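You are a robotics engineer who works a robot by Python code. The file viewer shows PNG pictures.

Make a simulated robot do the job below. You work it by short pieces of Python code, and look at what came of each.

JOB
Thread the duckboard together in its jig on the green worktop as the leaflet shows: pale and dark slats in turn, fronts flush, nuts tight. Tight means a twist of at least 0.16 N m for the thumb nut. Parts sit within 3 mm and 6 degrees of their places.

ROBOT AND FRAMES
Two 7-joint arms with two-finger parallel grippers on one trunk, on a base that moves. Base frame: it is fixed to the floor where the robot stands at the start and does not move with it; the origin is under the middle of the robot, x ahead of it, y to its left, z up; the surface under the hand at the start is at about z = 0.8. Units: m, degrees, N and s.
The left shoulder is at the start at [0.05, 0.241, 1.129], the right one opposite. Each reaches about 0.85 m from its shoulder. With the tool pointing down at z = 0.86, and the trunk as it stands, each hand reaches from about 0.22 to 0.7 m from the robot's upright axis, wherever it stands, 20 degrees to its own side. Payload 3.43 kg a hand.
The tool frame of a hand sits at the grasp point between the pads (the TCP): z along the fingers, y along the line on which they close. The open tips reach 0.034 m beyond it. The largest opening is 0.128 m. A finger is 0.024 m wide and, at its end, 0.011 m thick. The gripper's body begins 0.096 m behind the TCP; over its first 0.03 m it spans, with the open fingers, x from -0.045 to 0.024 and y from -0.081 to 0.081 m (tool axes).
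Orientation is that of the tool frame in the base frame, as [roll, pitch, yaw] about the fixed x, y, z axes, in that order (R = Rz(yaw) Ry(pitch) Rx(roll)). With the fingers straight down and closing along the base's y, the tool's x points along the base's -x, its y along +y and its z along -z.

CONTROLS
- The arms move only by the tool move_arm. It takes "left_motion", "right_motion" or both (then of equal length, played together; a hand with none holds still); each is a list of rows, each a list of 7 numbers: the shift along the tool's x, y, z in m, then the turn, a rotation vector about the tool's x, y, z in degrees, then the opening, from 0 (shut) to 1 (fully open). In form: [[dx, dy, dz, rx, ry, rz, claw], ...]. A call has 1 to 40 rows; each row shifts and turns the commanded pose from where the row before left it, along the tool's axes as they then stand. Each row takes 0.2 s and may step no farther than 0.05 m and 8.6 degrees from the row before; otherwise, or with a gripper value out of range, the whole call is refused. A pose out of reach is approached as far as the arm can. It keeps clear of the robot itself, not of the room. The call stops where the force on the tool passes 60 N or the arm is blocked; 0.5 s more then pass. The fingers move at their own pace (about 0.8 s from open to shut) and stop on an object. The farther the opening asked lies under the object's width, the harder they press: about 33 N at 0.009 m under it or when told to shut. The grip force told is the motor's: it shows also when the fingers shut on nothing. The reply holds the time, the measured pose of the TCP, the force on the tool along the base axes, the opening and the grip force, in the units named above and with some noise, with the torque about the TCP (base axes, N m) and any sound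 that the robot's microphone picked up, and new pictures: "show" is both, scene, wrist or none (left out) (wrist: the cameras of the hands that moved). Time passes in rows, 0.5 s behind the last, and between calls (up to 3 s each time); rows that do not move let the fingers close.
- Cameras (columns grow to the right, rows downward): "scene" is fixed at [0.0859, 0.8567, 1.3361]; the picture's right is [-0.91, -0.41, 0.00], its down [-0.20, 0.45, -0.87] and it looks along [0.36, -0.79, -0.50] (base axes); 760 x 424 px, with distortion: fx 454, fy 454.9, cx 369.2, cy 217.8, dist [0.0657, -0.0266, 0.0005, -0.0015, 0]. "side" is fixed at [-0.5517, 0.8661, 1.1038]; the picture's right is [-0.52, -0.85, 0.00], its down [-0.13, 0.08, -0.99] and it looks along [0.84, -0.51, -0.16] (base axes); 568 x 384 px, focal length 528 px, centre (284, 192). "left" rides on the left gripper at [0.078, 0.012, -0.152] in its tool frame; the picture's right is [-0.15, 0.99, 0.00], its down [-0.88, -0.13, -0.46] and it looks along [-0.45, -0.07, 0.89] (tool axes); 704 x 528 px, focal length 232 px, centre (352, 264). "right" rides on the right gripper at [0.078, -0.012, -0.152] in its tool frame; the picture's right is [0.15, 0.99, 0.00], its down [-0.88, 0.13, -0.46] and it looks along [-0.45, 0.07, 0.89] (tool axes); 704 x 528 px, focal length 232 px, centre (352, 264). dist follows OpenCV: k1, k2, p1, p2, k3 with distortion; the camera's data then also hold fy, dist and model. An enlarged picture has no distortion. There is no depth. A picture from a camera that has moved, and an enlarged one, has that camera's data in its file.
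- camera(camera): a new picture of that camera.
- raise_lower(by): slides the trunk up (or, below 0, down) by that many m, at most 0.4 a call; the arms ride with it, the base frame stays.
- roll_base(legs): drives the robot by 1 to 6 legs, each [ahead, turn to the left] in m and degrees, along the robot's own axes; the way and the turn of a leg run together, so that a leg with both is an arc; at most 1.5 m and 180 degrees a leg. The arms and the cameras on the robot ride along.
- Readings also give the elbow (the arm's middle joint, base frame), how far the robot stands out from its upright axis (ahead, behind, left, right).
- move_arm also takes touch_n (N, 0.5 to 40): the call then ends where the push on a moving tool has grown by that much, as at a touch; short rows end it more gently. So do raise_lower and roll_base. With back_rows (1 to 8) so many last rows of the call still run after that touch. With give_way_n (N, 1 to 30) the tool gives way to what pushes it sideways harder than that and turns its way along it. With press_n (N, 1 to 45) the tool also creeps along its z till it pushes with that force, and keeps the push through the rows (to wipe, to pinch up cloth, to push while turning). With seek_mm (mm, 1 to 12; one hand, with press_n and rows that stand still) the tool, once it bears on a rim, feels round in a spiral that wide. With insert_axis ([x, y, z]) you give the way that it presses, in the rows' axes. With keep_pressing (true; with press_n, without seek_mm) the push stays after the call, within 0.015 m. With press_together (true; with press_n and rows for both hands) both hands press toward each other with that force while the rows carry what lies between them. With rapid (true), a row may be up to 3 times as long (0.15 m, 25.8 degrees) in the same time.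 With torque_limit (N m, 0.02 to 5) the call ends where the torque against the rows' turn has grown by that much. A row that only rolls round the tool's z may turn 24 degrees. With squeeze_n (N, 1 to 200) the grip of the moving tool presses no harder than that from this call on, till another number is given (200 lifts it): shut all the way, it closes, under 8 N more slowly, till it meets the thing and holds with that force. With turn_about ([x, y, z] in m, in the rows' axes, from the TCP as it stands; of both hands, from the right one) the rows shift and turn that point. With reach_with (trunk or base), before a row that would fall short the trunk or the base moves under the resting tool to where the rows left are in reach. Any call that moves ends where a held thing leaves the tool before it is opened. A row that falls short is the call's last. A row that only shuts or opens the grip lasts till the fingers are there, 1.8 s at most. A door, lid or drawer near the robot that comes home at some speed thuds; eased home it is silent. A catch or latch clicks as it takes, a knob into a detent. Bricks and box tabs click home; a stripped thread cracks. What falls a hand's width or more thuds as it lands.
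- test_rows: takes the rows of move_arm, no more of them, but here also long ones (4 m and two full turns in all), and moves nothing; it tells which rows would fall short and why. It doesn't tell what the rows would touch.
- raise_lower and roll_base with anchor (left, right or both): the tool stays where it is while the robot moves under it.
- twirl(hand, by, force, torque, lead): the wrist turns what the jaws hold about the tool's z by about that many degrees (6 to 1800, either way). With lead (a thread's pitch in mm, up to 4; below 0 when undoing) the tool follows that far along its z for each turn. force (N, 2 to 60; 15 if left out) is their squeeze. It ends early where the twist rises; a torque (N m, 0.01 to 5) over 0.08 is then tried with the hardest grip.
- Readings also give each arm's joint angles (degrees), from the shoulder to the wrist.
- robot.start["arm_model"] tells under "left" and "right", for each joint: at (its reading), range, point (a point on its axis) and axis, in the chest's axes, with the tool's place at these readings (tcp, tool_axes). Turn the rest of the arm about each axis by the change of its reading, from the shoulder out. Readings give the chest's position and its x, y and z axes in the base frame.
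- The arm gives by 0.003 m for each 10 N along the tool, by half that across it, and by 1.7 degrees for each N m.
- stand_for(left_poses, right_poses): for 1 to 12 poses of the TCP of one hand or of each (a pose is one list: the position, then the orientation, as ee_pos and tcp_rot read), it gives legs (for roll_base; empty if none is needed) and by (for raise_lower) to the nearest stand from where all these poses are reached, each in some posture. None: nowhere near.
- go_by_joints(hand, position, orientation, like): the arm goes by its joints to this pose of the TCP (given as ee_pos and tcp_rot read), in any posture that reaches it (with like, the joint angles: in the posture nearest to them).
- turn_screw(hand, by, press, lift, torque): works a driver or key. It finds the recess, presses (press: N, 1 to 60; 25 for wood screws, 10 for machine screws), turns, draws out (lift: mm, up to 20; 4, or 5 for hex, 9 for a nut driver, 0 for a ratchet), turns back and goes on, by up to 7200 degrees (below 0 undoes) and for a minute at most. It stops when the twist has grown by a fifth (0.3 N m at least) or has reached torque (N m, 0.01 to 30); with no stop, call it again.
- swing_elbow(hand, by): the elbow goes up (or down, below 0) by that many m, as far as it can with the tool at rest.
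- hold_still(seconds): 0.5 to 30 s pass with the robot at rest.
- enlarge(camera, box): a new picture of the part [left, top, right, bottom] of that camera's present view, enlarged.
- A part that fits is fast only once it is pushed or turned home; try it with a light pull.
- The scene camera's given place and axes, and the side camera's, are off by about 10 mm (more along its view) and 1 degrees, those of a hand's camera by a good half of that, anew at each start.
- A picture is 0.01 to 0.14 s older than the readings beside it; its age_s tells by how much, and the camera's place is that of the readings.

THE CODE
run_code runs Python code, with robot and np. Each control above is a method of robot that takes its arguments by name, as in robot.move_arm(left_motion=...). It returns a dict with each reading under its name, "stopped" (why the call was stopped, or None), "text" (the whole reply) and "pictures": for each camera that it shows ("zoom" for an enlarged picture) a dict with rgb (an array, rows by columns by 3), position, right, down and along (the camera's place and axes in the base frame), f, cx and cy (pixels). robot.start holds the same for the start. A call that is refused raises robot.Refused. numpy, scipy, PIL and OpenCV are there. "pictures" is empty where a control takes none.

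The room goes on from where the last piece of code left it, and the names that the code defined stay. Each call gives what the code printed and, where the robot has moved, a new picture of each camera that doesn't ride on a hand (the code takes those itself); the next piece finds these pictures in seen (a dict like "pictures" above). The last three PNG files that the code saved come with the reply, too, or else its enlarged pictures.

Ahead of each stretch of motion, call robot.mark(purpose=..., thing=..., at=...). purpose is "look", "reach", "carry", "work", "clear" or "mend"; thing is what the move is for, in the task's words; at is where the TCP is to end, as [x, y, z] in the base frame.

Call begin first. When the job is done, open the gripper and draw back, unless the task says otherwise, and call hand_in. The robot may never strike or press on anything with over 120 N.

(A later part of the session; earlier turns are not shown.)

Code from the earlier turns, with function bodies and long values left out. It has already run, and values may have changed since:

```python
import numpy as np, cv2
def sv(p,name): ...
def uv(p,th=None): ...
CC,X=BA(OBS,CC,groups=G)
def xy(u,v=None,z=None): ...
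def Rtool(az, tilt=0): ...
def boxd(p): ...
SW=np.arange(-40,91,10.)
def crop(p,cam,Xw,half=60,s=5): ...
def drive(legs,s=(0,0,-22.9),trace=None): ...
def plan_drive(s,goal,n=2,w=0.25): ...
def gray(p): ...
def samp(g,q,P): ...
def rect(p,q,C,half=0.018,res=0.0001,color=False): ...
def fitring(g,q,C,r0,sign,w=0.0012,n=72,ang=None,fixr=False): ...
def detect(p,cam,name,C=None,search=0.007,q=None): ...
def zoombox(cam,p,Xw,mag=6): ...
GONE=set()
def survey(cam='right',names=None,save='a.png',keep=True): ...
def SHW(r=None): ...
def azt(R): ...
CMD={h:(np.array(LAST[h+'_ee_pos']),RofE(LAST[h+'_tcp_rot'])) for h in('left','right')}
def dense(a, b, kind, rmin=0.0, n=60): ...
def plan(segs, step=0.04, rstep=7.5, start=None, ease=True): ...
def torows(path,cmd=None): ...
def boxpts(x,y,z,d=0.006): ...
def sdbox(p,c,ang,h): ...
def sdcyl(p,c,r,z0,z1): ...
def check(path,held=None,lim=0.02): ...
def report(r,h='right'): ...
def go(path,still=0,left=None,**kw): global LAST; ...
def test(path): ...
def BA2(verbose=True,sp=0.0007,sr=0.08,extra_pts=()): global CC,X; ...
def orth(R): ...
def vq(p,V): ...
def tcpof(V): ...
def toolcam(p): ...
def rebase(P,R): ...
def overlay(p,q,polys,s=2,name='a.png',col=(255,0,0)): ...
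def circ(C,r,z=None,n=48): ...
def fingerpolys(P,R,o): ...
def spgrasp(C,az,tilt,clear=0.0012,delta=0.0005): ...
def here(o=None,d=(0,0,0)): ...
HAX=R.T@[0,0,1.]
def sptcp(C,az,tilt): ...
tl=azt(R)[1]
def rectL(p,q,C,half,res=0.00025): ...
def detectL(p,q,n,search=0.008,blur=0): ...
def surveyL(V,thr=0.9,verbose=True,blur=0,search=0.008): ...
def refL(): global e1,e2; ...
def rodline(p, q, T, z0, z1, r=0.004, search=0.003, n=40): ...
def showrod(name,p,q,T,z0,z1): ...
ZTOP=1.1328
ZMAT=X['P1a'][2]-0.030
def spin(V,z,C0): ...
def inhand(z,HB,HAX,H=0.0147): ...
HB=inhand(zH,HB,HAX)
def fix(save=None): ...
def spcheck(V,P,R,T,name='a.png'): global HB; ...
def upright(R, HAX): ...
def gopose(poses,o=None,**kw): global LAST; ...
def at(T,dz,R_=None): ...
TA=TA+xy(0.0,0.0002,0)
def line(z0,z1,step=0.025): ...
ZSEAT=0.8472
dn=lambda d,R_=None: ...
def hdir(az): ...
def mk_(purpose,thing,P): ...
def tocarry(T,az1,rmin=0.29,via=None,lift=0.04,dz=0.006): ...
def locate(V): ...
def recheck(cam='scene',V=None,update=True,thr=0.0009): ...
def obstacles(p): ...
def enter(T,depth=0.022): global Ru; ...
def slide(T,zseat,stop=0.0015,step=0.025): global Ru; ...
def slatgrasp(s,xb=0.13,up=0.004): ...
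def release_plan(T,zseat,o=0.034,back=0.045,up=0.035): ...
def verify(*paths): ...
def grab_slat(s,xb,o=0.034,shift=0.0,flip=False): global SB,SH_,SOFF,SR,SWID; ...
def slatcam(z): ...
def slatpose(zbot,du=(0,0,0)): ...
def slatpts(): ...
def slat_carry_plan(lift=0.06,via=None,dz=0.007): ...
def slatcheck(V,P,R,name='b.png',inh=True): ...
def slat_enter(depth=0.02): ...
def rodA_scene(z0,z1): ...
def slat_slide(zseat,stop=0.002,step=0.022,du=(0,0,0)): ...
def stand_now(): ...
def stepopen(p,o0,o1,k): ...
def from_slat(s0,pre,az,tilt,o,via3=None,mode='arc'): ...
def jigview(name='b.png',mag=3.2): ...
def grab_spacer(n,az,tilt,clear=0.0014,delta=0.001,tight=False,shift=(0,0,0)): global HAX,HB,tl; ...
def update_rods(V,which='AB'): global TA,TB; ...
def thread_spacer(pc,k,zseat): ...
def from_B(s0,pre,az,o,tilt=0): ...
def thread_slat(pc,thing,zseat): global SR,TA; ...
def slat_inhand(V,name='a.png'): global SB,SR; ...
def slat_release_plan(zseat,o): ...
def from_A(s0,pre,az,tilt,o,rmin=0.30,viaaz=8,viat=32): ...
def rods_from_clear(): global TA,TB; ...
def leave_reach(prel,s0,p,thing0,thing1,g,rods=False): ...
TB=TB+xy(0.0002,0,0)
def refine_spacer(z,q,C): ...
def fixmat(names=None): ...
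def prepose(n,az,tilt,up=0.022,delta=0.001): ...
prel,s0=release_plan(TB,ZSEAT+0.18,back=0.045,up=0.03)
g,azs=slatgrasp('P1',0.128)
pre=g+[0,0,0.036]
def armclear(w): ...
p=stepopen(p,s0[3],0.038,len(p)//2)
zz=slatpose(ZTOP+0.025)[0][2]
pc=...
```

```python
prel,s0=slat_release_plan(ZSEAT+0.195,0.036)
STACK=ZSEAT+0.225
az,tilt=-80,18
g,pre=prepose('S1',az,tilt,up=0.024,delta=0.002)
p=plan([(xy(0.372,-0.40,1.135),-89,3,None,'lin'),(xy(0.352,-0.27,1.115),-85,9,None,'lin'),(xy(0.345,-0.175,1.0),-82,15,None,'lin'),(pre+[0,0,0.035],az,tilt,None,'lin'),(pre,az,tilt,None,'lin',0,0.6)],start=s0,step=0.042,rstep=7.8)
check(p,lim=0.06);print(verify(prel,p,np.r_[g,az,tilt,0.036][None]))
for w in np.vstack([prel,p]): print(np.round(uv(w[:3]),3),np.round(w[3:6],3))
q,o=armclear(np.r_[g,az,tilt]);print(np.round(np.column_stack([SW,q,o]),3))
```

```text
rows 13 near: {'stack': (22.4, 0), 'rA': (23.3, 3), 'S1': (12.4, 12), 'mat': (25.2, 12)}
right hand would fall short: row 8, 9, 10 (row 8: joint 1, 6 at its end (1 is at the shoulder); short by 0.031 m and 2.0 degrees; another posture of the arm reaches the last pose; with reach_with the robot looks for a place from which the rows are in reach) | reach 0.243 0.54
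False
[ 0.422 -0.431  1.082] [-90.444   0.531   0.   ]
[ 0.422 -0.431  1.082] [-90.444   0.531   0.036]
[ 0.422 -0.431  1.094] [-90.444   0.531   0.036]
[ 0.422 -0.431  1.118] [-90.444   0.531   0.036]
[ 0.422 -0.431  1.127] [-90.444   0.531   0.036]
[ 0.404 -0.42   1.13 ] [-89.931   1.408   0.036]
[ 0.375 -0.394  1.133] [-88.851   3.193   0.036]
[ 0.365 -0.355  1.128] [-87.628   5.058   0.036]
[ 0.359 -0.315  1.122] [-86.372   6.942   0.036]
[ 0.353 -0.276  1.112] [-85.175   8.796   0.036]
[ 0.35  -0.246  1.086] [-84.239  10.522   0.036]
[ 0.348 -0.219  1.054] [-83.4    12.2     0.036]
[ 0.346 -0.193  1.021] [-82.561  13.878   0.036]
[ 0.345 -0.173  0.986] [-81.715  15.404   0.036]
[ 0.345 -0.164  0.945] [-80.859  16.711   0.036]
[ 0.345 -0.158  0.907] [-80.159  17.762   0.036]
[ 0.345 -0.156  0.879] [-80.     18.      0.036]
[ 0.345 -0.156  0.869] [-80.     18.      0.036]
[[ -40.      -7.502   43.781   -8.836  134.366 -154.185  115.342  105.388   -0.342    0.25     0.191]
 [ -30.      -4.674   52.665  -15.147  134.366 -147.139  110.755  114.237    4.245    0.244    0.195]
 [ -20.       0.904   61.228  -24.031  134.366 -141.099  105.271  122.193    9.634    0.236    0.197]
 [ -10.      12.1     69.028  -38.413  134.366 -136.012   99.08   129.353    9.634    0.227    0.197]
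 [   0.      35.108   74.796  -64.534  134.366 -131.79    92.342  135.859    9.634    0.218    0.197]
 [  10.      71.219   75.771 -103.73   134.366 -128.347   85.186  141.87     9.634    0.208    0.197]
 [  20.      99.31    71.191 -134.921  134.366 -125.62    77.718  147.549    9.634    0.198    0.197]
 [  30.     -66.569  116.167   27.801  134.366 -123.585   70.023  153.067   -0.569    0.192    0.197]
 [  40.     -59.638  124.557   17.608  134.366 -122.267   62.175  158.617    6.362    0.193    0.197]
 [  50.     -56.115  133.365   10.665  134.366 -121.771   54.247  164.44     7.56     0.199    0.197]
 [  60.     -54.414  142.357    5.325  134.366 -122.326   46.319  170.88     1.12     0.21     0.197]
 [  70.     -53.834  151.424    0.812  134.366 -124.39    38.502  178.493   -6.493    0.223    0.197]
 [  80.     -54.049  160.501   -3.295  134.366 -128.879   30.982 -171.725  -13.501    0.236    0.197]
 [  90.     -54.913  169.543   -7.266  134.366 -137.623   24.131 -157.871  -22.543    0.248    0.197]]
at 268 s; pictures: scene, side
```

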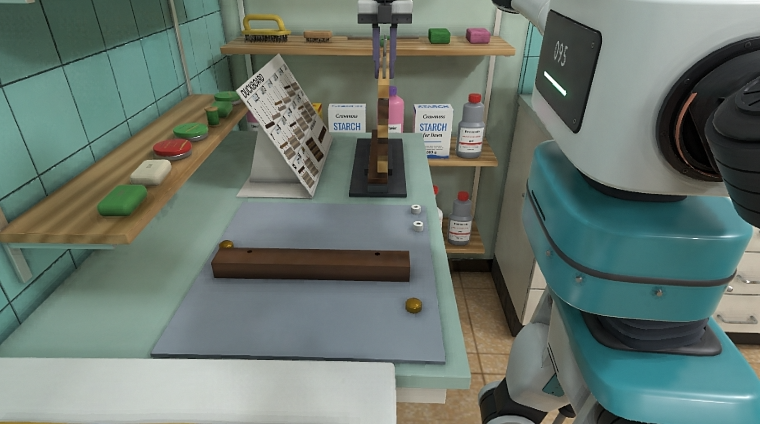

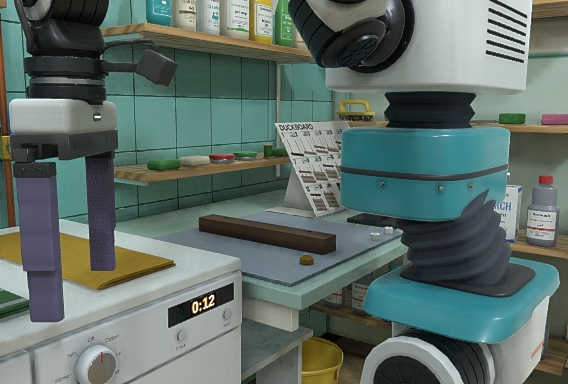

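```python
def trypath(segs,start,pre_=None,lim=0.05,held=None,**kw):
    p=plan(segs,start=start,step=0.042,rstep=7.8,**kw);check(p,held,lim=lim)
    ok=verify(*([pre_] if pre_ is not None else []),p);return p,ok
cands={}
for az in (-80,-65):
    g,pre=prepose('S1',az,18,up=0.024,delta=0.002)
    end=[(pre+[0,0,0.035],az,18,None,'lin'),(pre,az,18,None,'lin',0,0.6)]
    print('az',az,'far side')
    cands[az,'far']=trypath([(xy(0.478,-0.385,1.135),-85,3,None,'lin'),(xy(0.475,-0.235,1.11),-75,8,None,'lin'),(xy(0.41,-0.15,0.99),az,14,None,'lin')]+end,s0,prel)
    print('az',az,'near side, low early')
    cands[az,'near']=trypath([(xy(0.365,-0.415,1.125),-89,3,None,'lin'),(xy(0.352,-0.31,1.065),-80,6,None,'lin'),(xy(0.35,-0.215,1.01),az,10,None,'lin')]+end,s0,prel)
```

```text
az -80 far side
rows 15 near: {'stack': (10.1, 6), 'rA': (15.7, 3), 'S1': (12.4, 14), 'mat': (25.2, 14)}
every row is in reach | reach 0.252 0.54
az -80 near side, low early
rows 13 near: {'stack': (14.3, 2), 'rA': (28.0, 5), 'S1': (12.4, 12), 'mat': (25.2, 12)}
right hand would fall short: row 8 (row 8: joint 1, 6 at its end (1 is at the shoulder); short by 0.023 m and 2.0 degrees; another posture of the arm reaches the last pose; with reach_with the robot looks for a place from which the rows are in reach) | reach 0.25 0.54
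az -65 far side
rows 15 near: {'stack': (10.1, 5), 'rA': (15.7, 3), 'S1': (12.4, 14), 'mat': (25.2, 14)}
every row is in reach | reach 0.237 0.54
az -65 near side, low early
rows 13 near: {'stack': (14.3, 2), 'rA': (29.1, 5), 'S1': (12.4, 12), 'mat': (25.2, 12)}
right hand would fall short: row 8 (row 8: joint 1, 6 at its end (1 is at the shoulder); short by 0.023 m and 2.0 degrees; another posture of the arm reaches the last pose; with reach_with the robot looks for a place from which the rows are in reach) | reach 0.235 0.54
at 268 s; pictures: scene, side
```

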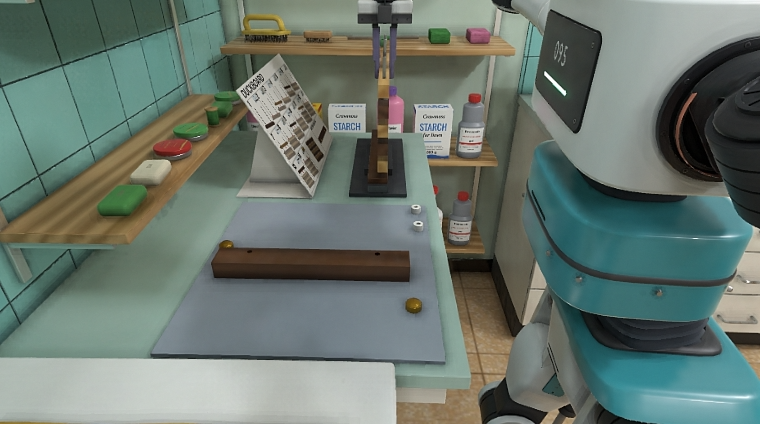

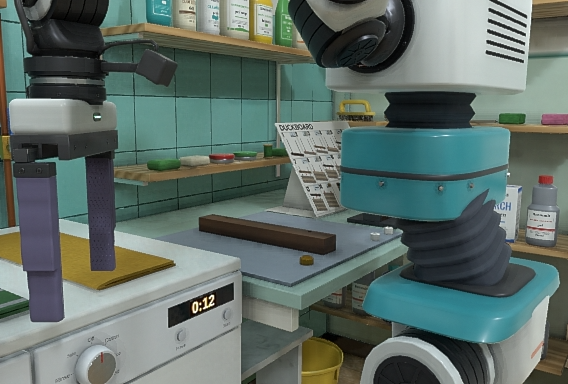

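```python
az=-80
g,pre=prepose('S1',az,18,up=0.024,delta=0.002)
end=[(pre+[0,0,0.035],az,18,None,'lin'),(pre,az,18,None,'lin',0,0.6)]
p,ok=trypath([(xy(0.49,-0.385,1.142),-86,3,None,'lin'),(xy(0.485,-0.225,1.125),-80,8,None,'lin'),(xy(0.405,-0.145,0.99),az,14,None,'lin')]+end,s0,prel)
for w in p: print(np.round(uv(w[:3]),3),np.round(w[3:6],3))
HBt=np.array([-0.0110,0,0.0365]);spt=lambda C,az_,t_:np.array(C)-Rtool(az_,t_)@HBt
hov=spt(TB+[0,0,0.008],-55,18)
pc_=plan([(g+[0,0,0.05],az,18,None,'lin'),(xy(0.41,-0.15,1.0),-74,18,None,'lin'),(xy(0.48,-0.21,1.16),-66,18,None,'lin'),(xy(0.475,-0.36,1.20),-60,18,None,'lin'),(hov+[0,0,0.02],-55,18,None,'lin'),(hov,-55,18,None,'lin',0,0.4)],start=(g,az,18,0))
GONE.add('S1');check(pc_,lim=0.05);GONE.discard('S1')
print(verify(p[1::2],np.r_[g,az,18,0][None],pc_))
```

```text
rows 16 near: {'stack': (23.2, 0), 'rA': (28.1, 4), 'S1': (12.4, 15), 'mat': (25.2, 15)}
every row is in reach | reach 0.251 0.544
[ 0.438 -0.42   1.131] [-89.401   1.11    0.036]
[ 0.469 -0.398  1.138] [-87.32    2.269   0.036]
[ 0.488 -0.37   1.14 ] [-85.495   3.452   0.036]
[ 0.488 -0.332  1.136] [-84.      4.667   0.036]
[ 0.487 -0.293  1.132] [-82.539   5.885   0.036]
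[ 0.486 -0.254  1.128] [-81.078   7.102   0.036]
[ 0.479 -0.222  1.115] [-80.125   8.361   0.036]
[ 0.463 -0.203  1.087] [-80.      9.686   0.036]
[ 0.445 -0.185  1.057] [-80.     11.022   0.036]
[ 0.427 -0.167  1.027] [-80.     12.357   0.036]
[ 0.409 -0.151  0.997] [-80.     13.708   0.036]
[ 0.388 -0.148  0.965] [-80.     15.148   0.036]
[ 0.365 -0.152  0.933] [-80.     16.64    0.036]
[ 0.349 -0.156  0.904] [-80.     17.771   0.036]
[ 0.345 -0.156  0.879] [-80.     18.      0.036]
[ 0.345 -0.156  0.869] [-80.     18.      0.036]
rows 21 near: {'mat': (20.5, 0), 'stack': (40.7, 8), 'rA': (33.9, 12), 'rB': (11.6, 20)}
every row is in reach | reach 0.251 0.588
True
at 268 s; pictures: scene, side
```

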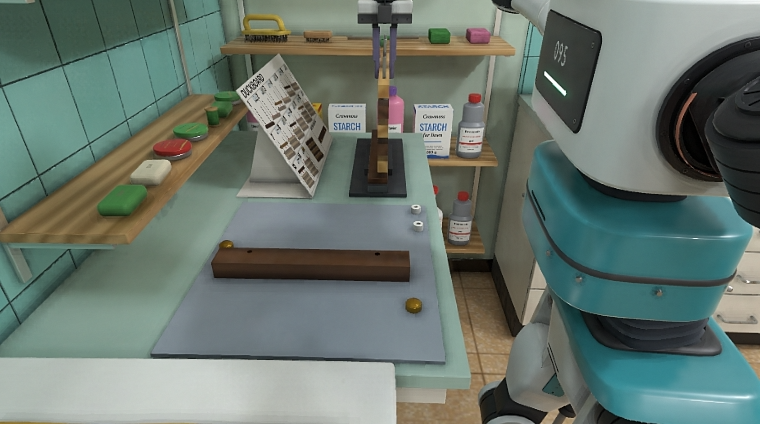

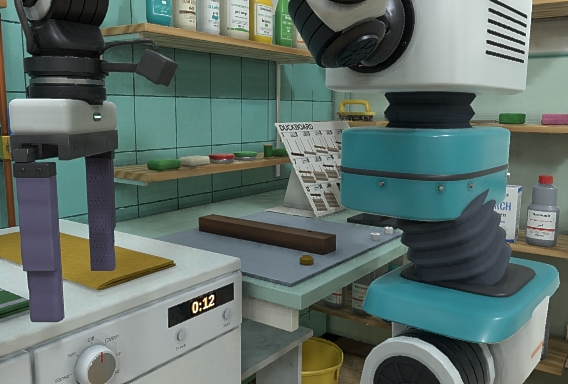

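```python
V=leave_reach(prel,s0,p,'pale slat','spacer',g,rods=True)
z=zoombox('right',V['p0'],X['S1']);d=detect(z,'right','S1',q=vq(z,V),search=0.004);print(np.round(uv(d['C']-X['S1'])*1000,2),d['ok'],d['sc'],d['dd'])
overlay(z,vq(z,V),[circ(X['S1'],.011)],1,'a.png')
jigview('c.png')
```

```text
rows 16 near: {'stack': (23.2, 0), 'rA': (28.1, 4), 'S1': (12.4, 15), 'mat': (25.2, 15)}
every row is in reach | reach 0.251 0.544
t 270.1 stop None | tcp [ 0.42   -0.4312  1.1282] err mm [-1.6 -0.7  1.1] rot [ 0.13  0.1  -0.06] F [-0.4  0.1 -0.4] M [-0.01  0.02  0.01] open 0.0368 0.0
   q [138.9, 75.4, -124.0, 63.2, -86.7, 107.2, 71.1] elbow [ 0.157  -0.3136  1.2757] chest z 1.21
   TEXT ["right joints allow a turn about the tool's z of: [100.0, -240.0]"]
locate n 15 [ 0.84 -0.76  0.29] [-0.037 -0.127 -0.034] rms 0.75
A scene 1.0922 1.112 off 0.1 dir [ 1.     -0.0009  0.    ] w 8.0 q 10.4
A hand 1.0972 1.118 off 0.48 dir [-0.9984 -0.0564  0.    ] w 7.92 q 6.9
B hand 1.0972 1.118 off -0.07 dir [ 0.972  -0.2352  0.    ] w 7.94 q 10.5
rods shift [-0.18 -0.12 -0.24] [ 0.4221 -0.319   1.1328] [ 0.4207 -0.559   1.1328]
t 273.7 stop None | tcp [ 0.3459 -0.1554  0.872 ] err mm [0.8 0.7 2.7] rot [-0.07  0.37 -0.12] F [-0.5 -0.6  0. ] M [ 0.01 -0.01  0.03] open 0.0368 0.1
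   q [93.3, 75.9, -122.4, 136.7, -122.7, 84.1, 142.9] elbow [ 0.1803 -0.3176  1.2056] chest z 1.2122
   TEXT ["right joints allow a turn about the tool's z of: [30.0, -320.0]"]
['S1', 'S2']
locate n 2 [ 1.75  2.15 -0.12] [ 0.006 -0.012 -0.008] rms 0.2
rebase [0.57 0.81 1.8 ] [ 0.12  0.3  -0.01]
[-0.12  0.01  0.  ] 0.7222222222222222 0.7668643593788147 0.0004816274350287554
at 274 s; pictures: scene, side, b.png, a.png, c.png
```

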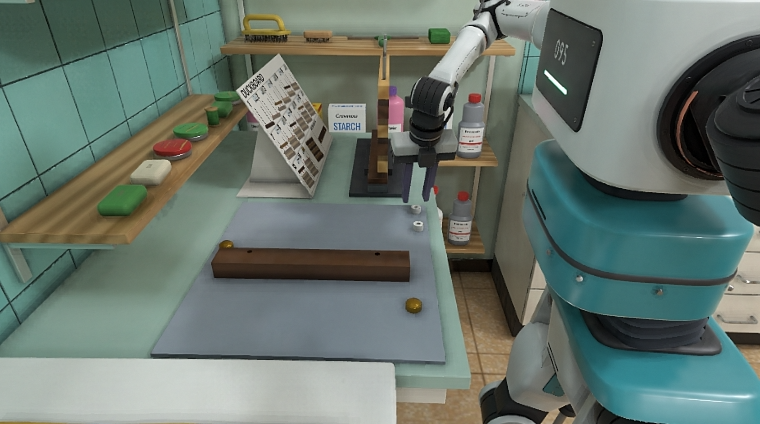

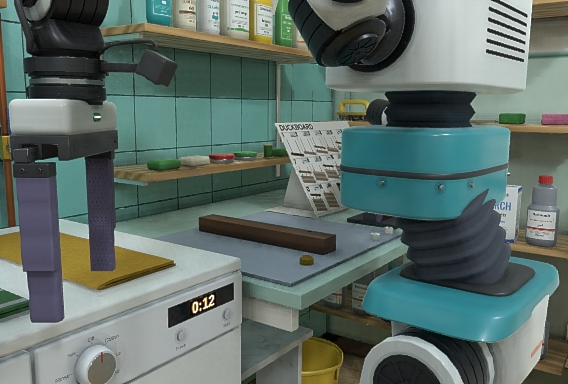

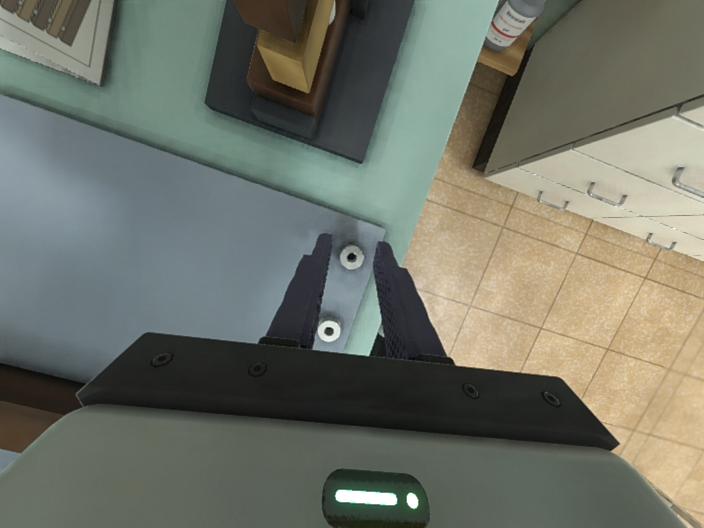

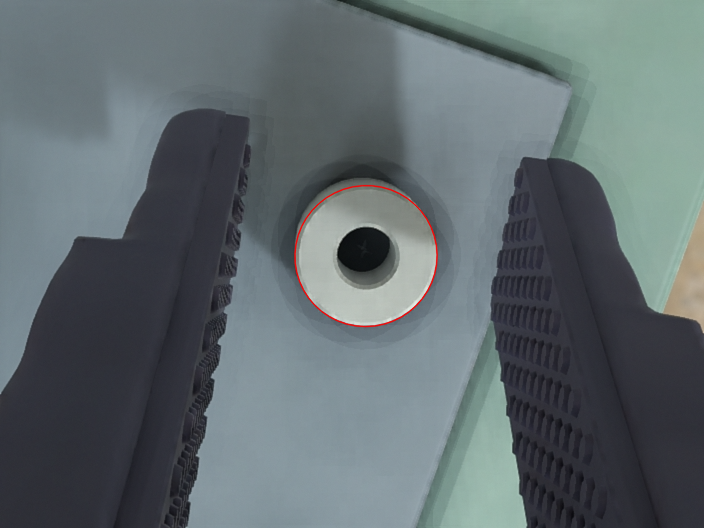

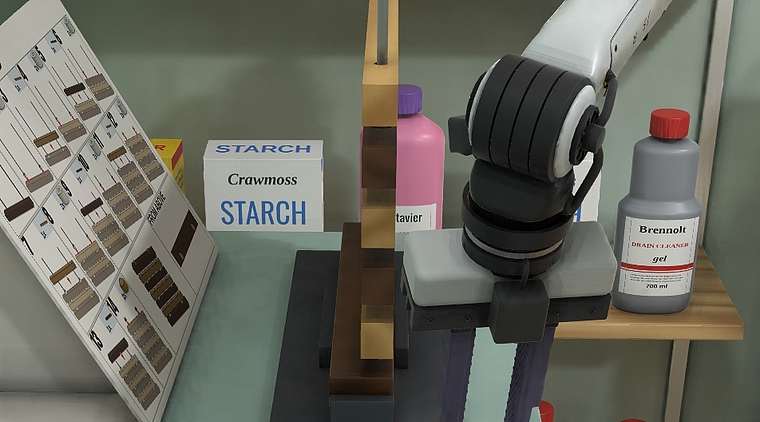

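```python
ok=grab_spacer('S1',-80,18,clear=0.0019,delta=0.002);print(ok,tl)
if ok:
    P,R=CMD['right']
    pc,ok=tocarry(TB,-55,lift=0.05,dz=0.008,via=[(xy(0.415,-0.15,1.0),-75,tl,None,'lin'),(xy(0.48,-0.21,1.16),-66,tl,None,'lin'),(xy(0.475,-0.36,1.20),-60,tl,None,'lin')])
    sp_pts=np.vstack([HB+R.T@np.array([0.011*np.cos(a),0.011*np.sin(a),dz]) for a in np.linspace(0,2*np.pi,12,endpoint=False) for dz in(0,0.015)])
    check(pc,sp_pts,lim=0.05)
    for w in pc: print(np.round(uv(w[:3]),3),np.round(w[3:5],1))
```

```text
rows 4 near: {'S1': (7.0, 2), 'mat': (1.9, 3)}
t 275.5 stop None | tcp [ 0.3426 -0.1552  0.8469] err mm [-2.4  1.   0.9] rot [ 0.23 -0.15 -0.04] F [ 0.5 -0.2  0.5] M [-0.   -0.01 -0.01] open 0.0202 32.5
   q [89.4, 74.4, -123.9, 134.9, -127.1, 80.8, 145.2] elbow [ 0.1877 -0.3176  1.1994] chest z 1.2122
   TEXT ["right joints allow a turn about the tool's z of: [30.0, -320.0]"]
[]
locate n 0 [0. 0. 0.] [0. 0. 0.] rms None
rebase [-2.57  1.49  1.28] [ 0.09 -0.12 -0.07]
moved by [-2.12  0.96  0.  ] ok 0.6111111111111112 corner over mat 3.2
in-hand shift -0.3 0.0 score 2.19
HB [-0.0102 -0.0003  0.0389]
True 17.929937771375638
rows 21 near: {'rB': (13.3, 20)}
every row is in reach
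reach 0.252 0.587
rows 21 near: {'mat': (19.3, 0), 'stack': (41.4, 8), 'rA': (34.1, 12), 'rB': (10.6, 20)}
[ 0.343 -0.155  0.867] [-80.1  17.9]
[ 0.349 -0.154  0.903] [-79.6  17.9]
[ 0.37  -0.153  0.936] [-78.2  17.9]
[ 0.392 -0.151  0.967] [-76.6  17.9]
[ 0.413 -0.152  0.999] [-75.   17.9]
[ 0.428 -0.162  1.033] [-73.2  17.9]
[ 0.442 -0.175  1.067] [-71.3  17.9]
[ 0.456 -0.188  1.1  ] [-69.4  17.9]
[ 0.47  -0.2    1.134] [-67.4  17.9]
[ 0.478 -0.221  1.16 ] [-65.7  17.9]
[ 0.478 -0.257  1.172] [-64.1  17.9]
[ 0.477 -0.294  1.182] [-62.6  17.9]
[ 0.476 -0.331  1.192] [-61.1  17.9]
[ 0.474 -0.369  1.199] [-59.8  17.9]
[ 0.471 -0.408  1.2  ] [-58.8  17.9]
[ 0.463 -0.445  1.2  ] [-57.8  17.9]
[ 0.452 -0.483  1.201] [-56.9  17.9]
[ 0.438 -0.519  1.201] [-56.   17.9]
[ 0.424 -0.549  1.199] [-55.2  17.9]
[ 0.419 -0.557  1.187] [-55.   17.9]
[ 0.419 -0.557  1.181] [-55.   17.9]
at 276 s; pictures: scene, side, a.png
```

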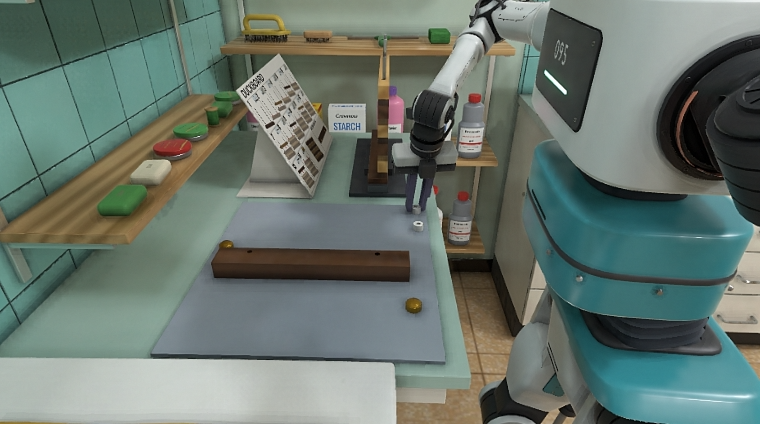

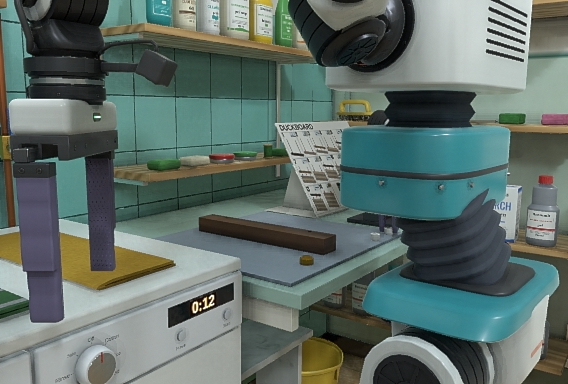

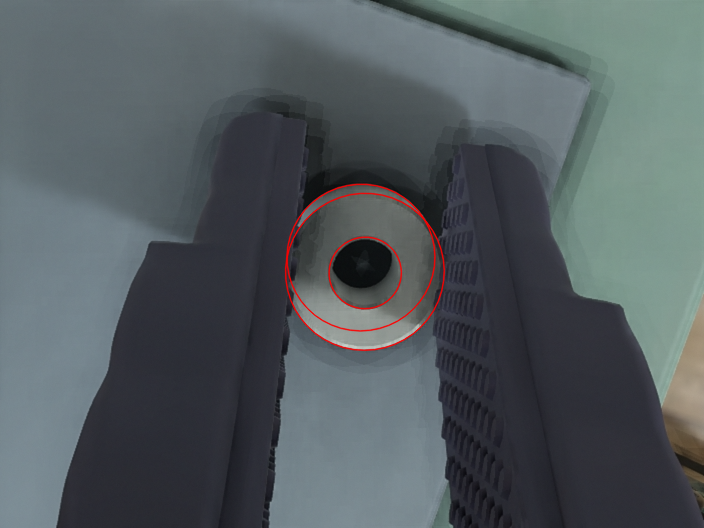

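```python
print(thread_spacer(pc,1,ZSEAT+0.225))
```

```text
t 280.1 stop None | tcp [ 0.4199 -0.5589  1.1795] err mm [ 0.7 -1.7 -1.5] rot [ 0.16 -0.   -0.17] F [-0.3 -0.1 -0.5] M [-0.02 -0.02  0.  ] open 0.0202 32.7
   q [127.9, 71.1, -99.5, 38.9, -108.6, 98.3, 13.3] elbow [ 0.1835 -0.3063  1.2803] chest z 1.2084
   TEXT ["right joints allow a turn about the tool's z of: [160.0, -180.0]"]
locate n 15 [2.11 1.05 0.7 ] [ 0.001 -0.147 -0.082] rms 0.92
rebase [ 1.03 -2.2  -0.9 ] [ 0.05 -0.11 -0.1 ]
A scene 1.0922 1.112 off 0.29 dir [ 1.    -0.001  0.   ] w 8.02 q 9.9
A hand 1.0922 1.112 off 3.67 dir [-0.9952 -0.0982  0.    ] w 7.86 q 1.3
rods shift [ 0.28  0.   -0.  ] [ 0.4224 -0.319   1.1328] [ 0.4207 -0.559   1.1328]
in-hand shift -0.1 0.0 score 1.95
spacer - tip mm [ 1.16 -2.25  7.1 ] axis [-0.    0.02]
rod 1.0 1.08 off -1.98 dir [-0.5556 -0.8314  0.    ] w 8.16 q 1.7
t 281.9 stop None | tcp [ 0.4196 -0.5584  1.1503] err mm [ 0.5 -1.2 -0.7] rot [0.09 0.1  0.24] F [-1.1  0.4 -0.4] M [ 0.06 -0.03 -0.01] open 0.0202 33.2
   q [124.8, 75.6, -99.4, 45.6, -106.9, 96.1, 16.3] elbow [ 0.1703 -0.3146  1.2601] chest z 1.2084
   TEXT ["right joints allow a turn about the tool's z of: [150.0, -190.0]"]
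locate n 16 [-0.16 -0.93  0.86] [-0.036  0.008  0.044] rms 0.92
rebase [ 0.33 -0.49 -0.66] [0.07 0.02 0.37]
in-hand shift -0.1 0.0 score 1.94
spacer - tip mm [  0.38  -0.51 -22.66] axis [ 0.02 -0.07]
rod 1.0 1.08 off -1.42 dir [-0.5283 -0.8491  0.    ] w 7.88 q 1.4
rows 3 near: {'rB': (6.6, 2), 'stack': (4.7, 2)}
t 282.9 stop None | tcp [ 0.419  -0.5586  1.1137] err mm [-0.  -1.4 -0.2] rot [ 0.03  0.18 -0.17] F [-0.3 -1.1  0.6] M [-0.01  0.02  0.  ] open 0.0202 33.1
   q [120.4, 79.5, -99.8, 51.0, -104.9, 92.2, 19.1] elbow [ 0.1539 -0.3199  1.2434] chest z 1.2084
   TEXT ["right joints allow a turn about the tool's z of: [150.0, -190.0]"]
locate n 14 [0.6  1.36 0.32] [ 0.012 -0.097 -0.101] rms 1.01
rebase [ 0.72 -0.22  0.13] [-0.03  0.07  0.02]
in-hand shift 0.0 0.0 score 1.96
spacer - tip mm [ 0.67 -0.24  1.63] axis [0.07 0.03]
rod 1.0 1.08 off -0.25 dir [-0.5062 -0.8624  0.    ] w 8.14 q 3.4
gap 0.0016280175325795732
True
at 283 s; pictures: scene, side, a.png, b.png
```

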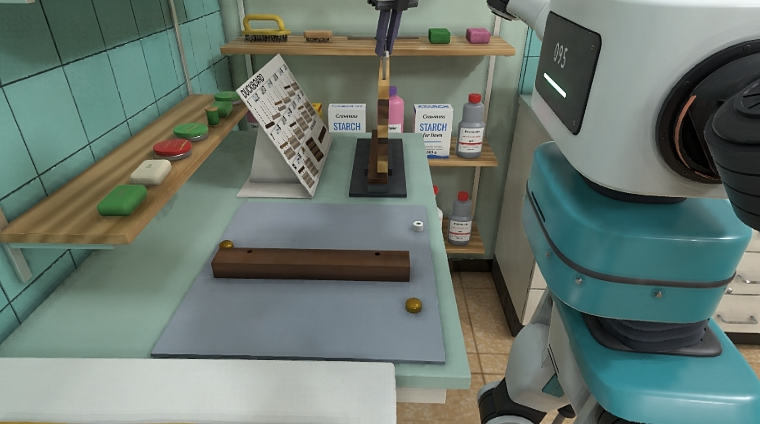

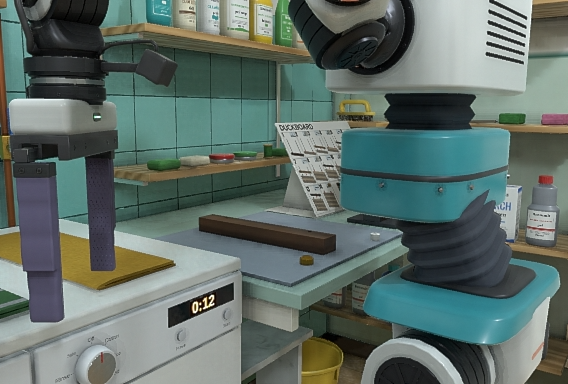

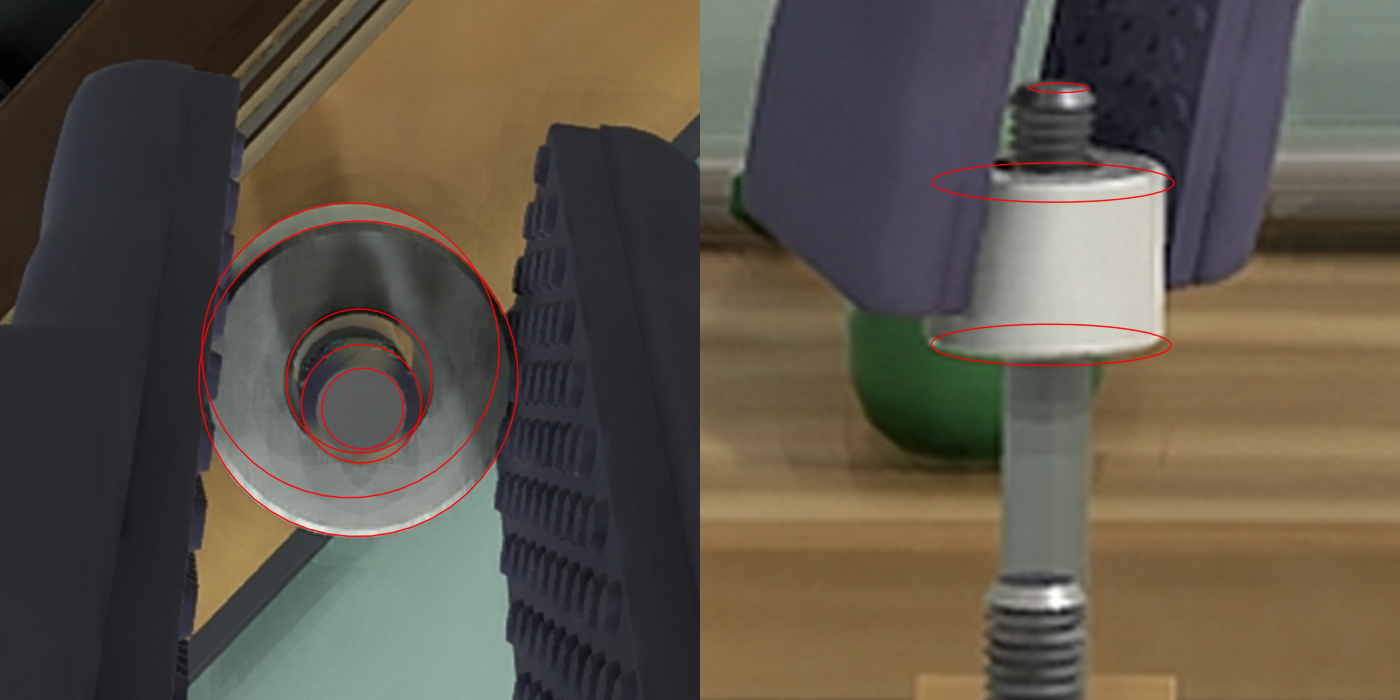

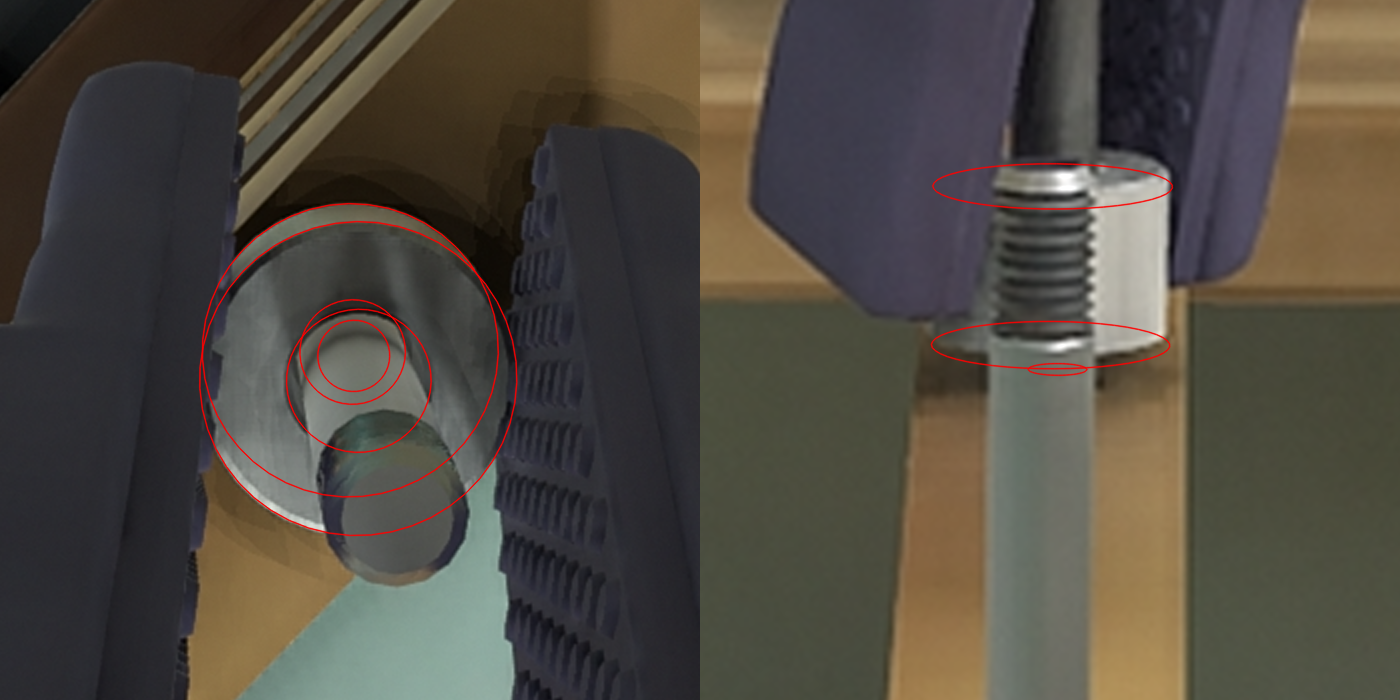

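```python
HB=HB+HAX*0.001
prel,s0=release_plan(TB,ZSEAT+0.225,back=0.04,up=0.03)
check(prel,lim=0.03)
az,tilt=-65,10
g,pre=prepose('S2',az,tilt,up=0.024,delta=0.004)
end=[(pre+[0,0,0.035],az,tilt,None,'lin'),(pre,az,tilt,None,'lin',0,0.6)]
p,ok=trypath([(xy(0.485,-0.385,1.15),-57,15,None,'lin'),(xy(0.485,-0.22,1.125),-60,12,None,'lin'),(xy(0.405,-0.11,0.99),az,tilt,None,'lin')]+end,s0,prel)
for w in np.vstack([prel,p]): print(np.round(uv(w[:3]),3),np.round(w[3:6],3))
HBt=Rtool(az,tilt).T@(np.r_[X['S2'][:2],ZMAT]-g)
hov=spt(TA+[0,0,0.008],-55,tilt)
pc_=plan([(g+[0,0,0.05],az,tilt,None,'lin'),(xy(0.415,-0.11,1.0),-62,tilt,None,'lin'),(xy(0.465,-0.21,1.17),-58,tilt,None,'lin'),(hov+[0,0,0.02],-55,tilt,None,'lin'),(hov,-55,tilt,None,'lin',0,0.4)],start=(g,az,tilt,0))
GONE.add('S2');check(pc_,lim=0.05);GONE.discard('S2')
print(verify(p[1::2],np.r_[g,az,tilt,0][None],pc_))
```

```text
rows 5 near: {'rB': (6.9, 0), 'stack': (2.5, 0)}
rows 18 near: {'rB': (23.8, 0), 'stack': (29.2, 8), 'rA': (25.2, 6), 'S2': (12.1, 17), 'mat': (25.2, 17)}
every row is in reach | reach 0.236 0.566
[ 0.42  -0.557  1.112] [-54.714  17.915   0.   ]
[ 0.42  -0.557  1.112] [-54.714  17.915   0.034]
[ 0.414 -0.549  1.12 ] [-54.714  17.915   0.034]
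[ 0.401 -0.532  1.135] [-54.714  17.915   0.034]
[ 0.397 -0.525  1.142] [-54.714  17.915   0.034]
[ 0.408 -0.507  1.143] [-54.997  17.555   0.034]
[ 0.429 -0.473  1.145] [-55.561  16.835   0.034]
[ 0.451 -0.438  1.147] [-56.125  16.115   0.034]
[ 0.473 -0.404  1.149] [-56.692  15.395   0.034]
[ 0.484 -0.367  1.147] [-57.336  14.669   0.034]
[ 0.485 -0.326  1.141] [-58.066  13.934   0.034]
[ 0.485 -0.286  1.135] [-58.801  13.199   0.034]
[ 0.485 -0.246  1.129] [-59.537  12.466   0.034]
[ 0.478 -0.212  1.113] [-60.408  11.858   0.034]
[ 0.462 -0.188  1.086] [-61.459  11.416   0.034]
[ 0.445 -0.164  1.057] [-62.525  10.99    0.034]
[ 0.428 -0.141  1.028] [-63.592  10.563   0.034]
[ 0.41  -0.118  0.999] [-64.593  10.163   0.034]
[ 0.39  -0.103  0.968] [-64.998  10.001   0.034]
[ 0.367 -0.093  0.935] [-65.     10.      0.034]
[ 0.349 -0.085  0.905] [-65.     10.      0.034]
[ 0.345 -0.083  0.879] [-65.     10.      0.034]
[ 0.345 -0.083  0.869] [-65.     10.      0.034]
rows 15 near: {'mat': (21.1, 0), 'rA': (12.0, 14)}
every row is in reach | reach 0.236 0.516
True
at 283 s; pictures: scene, side
```

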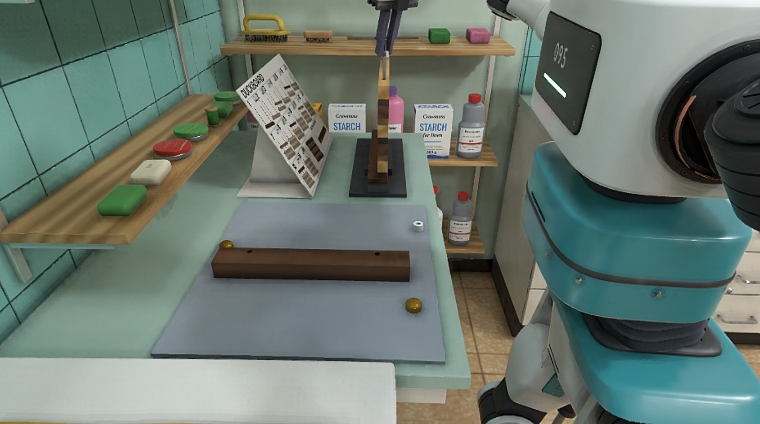

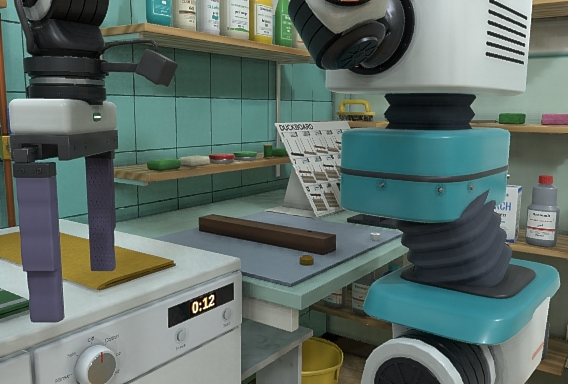

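```python
az,tilt=-72,5
g,pre=prepose('S2',az,tilt,up=0.024,delta=0.008)
end=[(pre+[0,0,0.035],az,tilt,None,'lin'),(pre,az,tilt,None,'lin',0,0.6)]
p,ok=trypath([(xy(0.487,-0.385,1.152),-58,14,None,'lin'),(xy(0.487,-0.22,1.125),-63,9,None,'lin'),(xy(0.405,-0.11,0.99),az,tilt,None,'lin')]+end,s0,prel)
HBt=Rtool(az,tilt).T@(np.r_[X['S2'][:2],ZMAT]-g)
hov=spt(TA+[0,0,0.008],-60,tilt)
pc_=plan([(g+[0,0,0.05],az,tilt,None,'lin'),(xy(0.415,-0.11,1.0),-68,tilt,None,'lin'),(xy(0.465,-0.21,1.17),-63,tilt,None,'lin'),(hov+[0,0,0.02],-60,tilt,None,'lin'),(hov,-60,tilt,None,'lin',0,0.4)],start=(g,az,tilt,0))
GONE.add('S2');check(pc_,lim=0.05);GONE.discard('S2')
ok2=verify(p[1::2],np.r_[g,az,tilt,0][None],pc_)
assert ok and ok2
V=leave_reach(prel,s0,p,'spacer','spacer',g,rods=True)
z=zoombox('right',V['p0'],X['S2']);d=detect(z,'right','S2',q=vq(z,V),search=0.004);print(np.round(uv(d['C']-X['S2'])*1000,2),d['ok'],d['sc'],d['dd'])
overlay(z,vq(z,V),[circ(X['S2'],.011)],1,'a.png')
ps=robot.camera(camera='scene')['pictures']['scene'];sv(zoombox('scene',ps,np.r_[TA[:2],1.09],5),'c.png')
```

```text
rows 18 near: {'rB': (23.7, 0), 'stack': (31.3, 8), 'rA': (27.5, 6), 'S2': (12.3, 17), 'mat': (25.2, 17)}
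every row is in reach | reach 0.248 0.566
rows 15 near: {'mat': (21.1, 0), 'rA': (12.1, 14)}
every row is in reach | reach 0.248 0.518
rows 18 near: {'rB': (23.7, 0), 'stack': (31.3, 8), 'rA': (27.5, 6), 'S2': (12.3, 17), 'mat': (25.2, 17)}
every row is in reach | reach 0.248 0.566
t 284.8 stop None | tcp [ 0.3947 -0.5243  1.1422] err mm [-1.9  0.4  0.5] rot [ 0.07 -0.07 -0.15] F [-0.9 -0.1  0. ] M [ 0.01  0.01 -0.01] open 0.0341 0.1
   q [125.4, 85.6, -96.1, 65.1, -109.0, 101.3, 24.7] elbow [ 0.1218 -0.3239  1.2342] chest z 1.2084
   TEXT ["right joints allow a turn about the tool's z of: [140.0, -190.0]"]
locate n 15 [ 1.06  0.97 -0.3 ] [ 0.039 -0.154 -0.072] rms 0.88
A scene 1.0922 1.112 off -0.04 dir [ 1.     -0.0008  0.    ] w 7.96 q 11.2
A hand 1.0972 1.118 off 3.65 dir [-1.      0.0016  0.    ] w 8.02 q 1.5
B hand 1.0972 1.118 off -0.02 dir [ 0.9974 -0.0725  0.    ] w 8.12 q 13.5
rods shift [-0.04 -0.02  0.  ] [ 0.4223 -0.319   1.1328] [ 0.4207 -0.559   1.1328]
t 288.7 stop None | tcp [ 0.3434 -0.08    0.8666] err mm [-0.8  2.7 -1.7] rot [ 0.03 -0.09 -0.19] F [-0.5 -0.2 -0.2] M [ 0.02 -0.01  0.  ] open 0.0341 0.1
   q [90.7, 71.6, -117.9, 137.8, -114.2, 75.5, 138.4] elbow [ 0.204  -0.3125  1.2017] chest z 1.2105
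   TEXT ["right joints allow a turn about the tool's z of: [30.0, -310.0]"]
['S2']
locate n 1 [ 0.92  0.26 -0.06] [ 0.003 -0.008 -0.   ] rms 0.16
rebase [ 0.13  1.84 -0.95] [ 0.08 -0.02 -0.08]
[-0.12  0.03  0.  ] 0.6805555555555556 0.6879057288169861 0.00046095997186931776
at 289 s; pictures: scene, side, b.png, a.png, c.png
```

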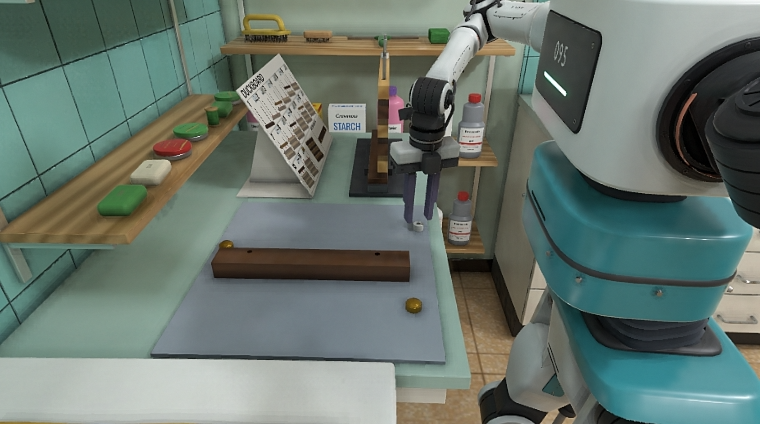

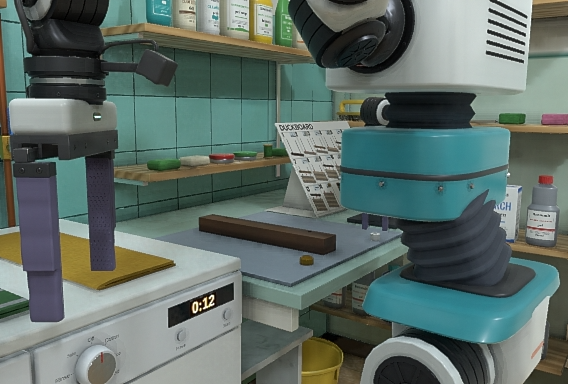

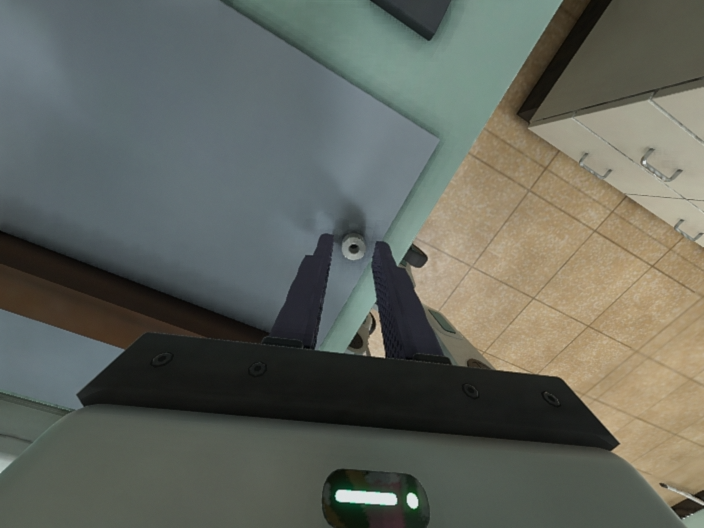

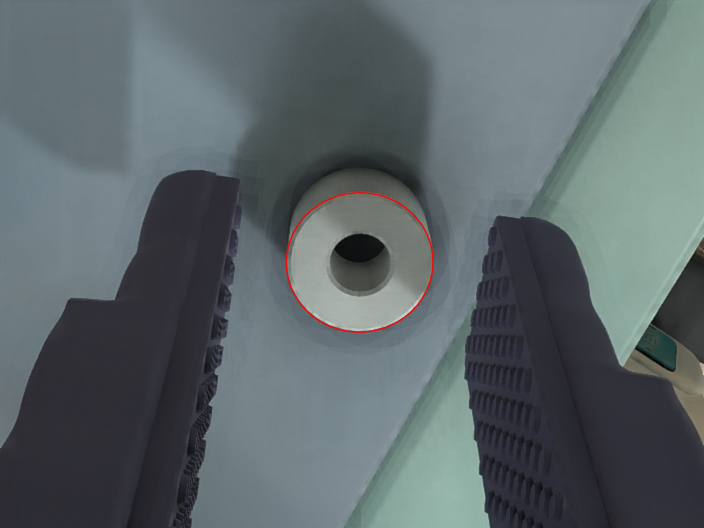

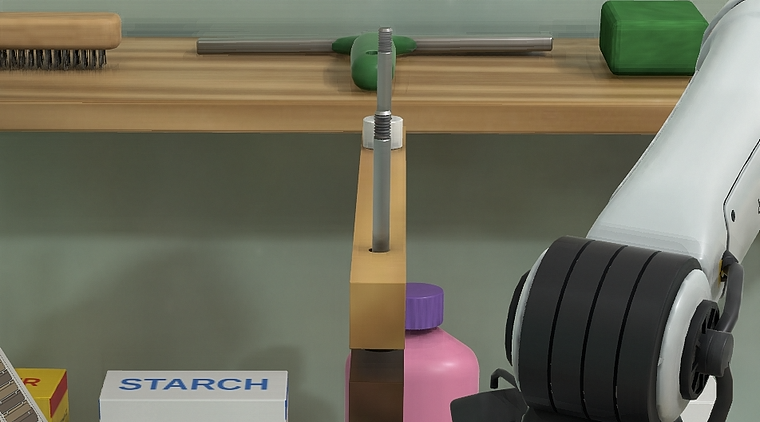

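```python
ok=grab_spacer('S2',-72,5,clear=0.0022,delta=0.009);print(ok,tl)
if ok:
    P,R=CMD['right']
    pc,ok=tocarry(TA,-60,lift=0.05,dz=0.008,via=[(xy(0.415,-0.11,1.0),-68,tl,None,'lin'),(xy(0.465,-0.21,1.175),-63,tl,None,'lin')])
    sp_pts=np.vstack([HB+R.T@np.array([0.011*np.cos(a),0.011*np.sin(a),dz]) for a in np.linspace(0,2*np.pi,12,endpoint=False) for dz in(0,0.015)])
    check(pc,sp_pts,lim=0.05)
    for w in pc: print(np.round(uv(w[:3]),3),np.round(w[3:5],1))
```

```text
rows 4 near: {'S2': (6.0, 1), 'mat': (2.2, 3)}
t 290.6 stop None | tcp [ 0.3447 -0.0837  0.8466] err mm [ 0.8 -1.9  1.3] rot [ 0.  -0.  -0.2] F [-0.7 -0.1  0.3] M [ 0.01 -0.01  0.01] open 0.0204 33.2
   q [87.4, 70.6, -119.0, 135.4, -117.6, 72.9, 138.7] elbow [ 0.2062 -0.3083  1.1985] chest z 1.2105
   TEXT ["right joints allow a turn about the tool's z of: [30.0, -310.0]"]
[]
locate n 0 [0. 0. 0.] [0. 0. 0.] rms None
rebase [-0.11 -2.53  0.97] [ 0.08  0.07 -0.09]
moved by [-0.69  0.14  0.  ] ok 0.6388888888888888 corner over mat 3.2
in-hand shift -0.4 0.0 score 2.16
HB [-0.0056 -0.0003  0.0387]
True 4.897086596500723
rows 16 near: {'rA': (13.5, 15)}
every row is in reach
reach 0.252 0.472
rows 16 near: {'mat': (18.7, 0), 'rA': (10.6, 15)}
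[ 0.344 -0.084  0.865] [-72.1   4.9]
[ 0.35  -0.086  0.9  ] [-71.7   4.9]
[ 0.368 -0.093  0.931] [-70.7   4.9]
[ 0.389 -0.101  0.962] [-69.5   4.9]
[ 0.408 -0.109  0.992] [-68.3   4.9]
[ 0.422 -0.123  1.023] [-67.3   4.9]
[ 0.431 -0.141  1.055] [-66.4   4.9]
[ 0.44  -0.159  1.086] [-65.5   4.9]
[ 0.449 -0.177  1.118] [-64.6   4.9]
[ 0.458 -0.195  1.149] [-63.7   4.9]
[ 0.461 -0.219  1.174] [-62.8   4.9]
[ 0.453 -0.252  1.184] [-61.9   4.9]
[ 0.44  -0.286  1.192] [-61.    4.9]
[ 0.427 -0.314  1.196] [-60.2   4.9]
[ 0.423 -0.321  1.186] [-60.    4.9]
[ 0.423 -0.321  1.18 ] [-60.    4.9]
at 291 s; pictures: scene, side, a.png
```

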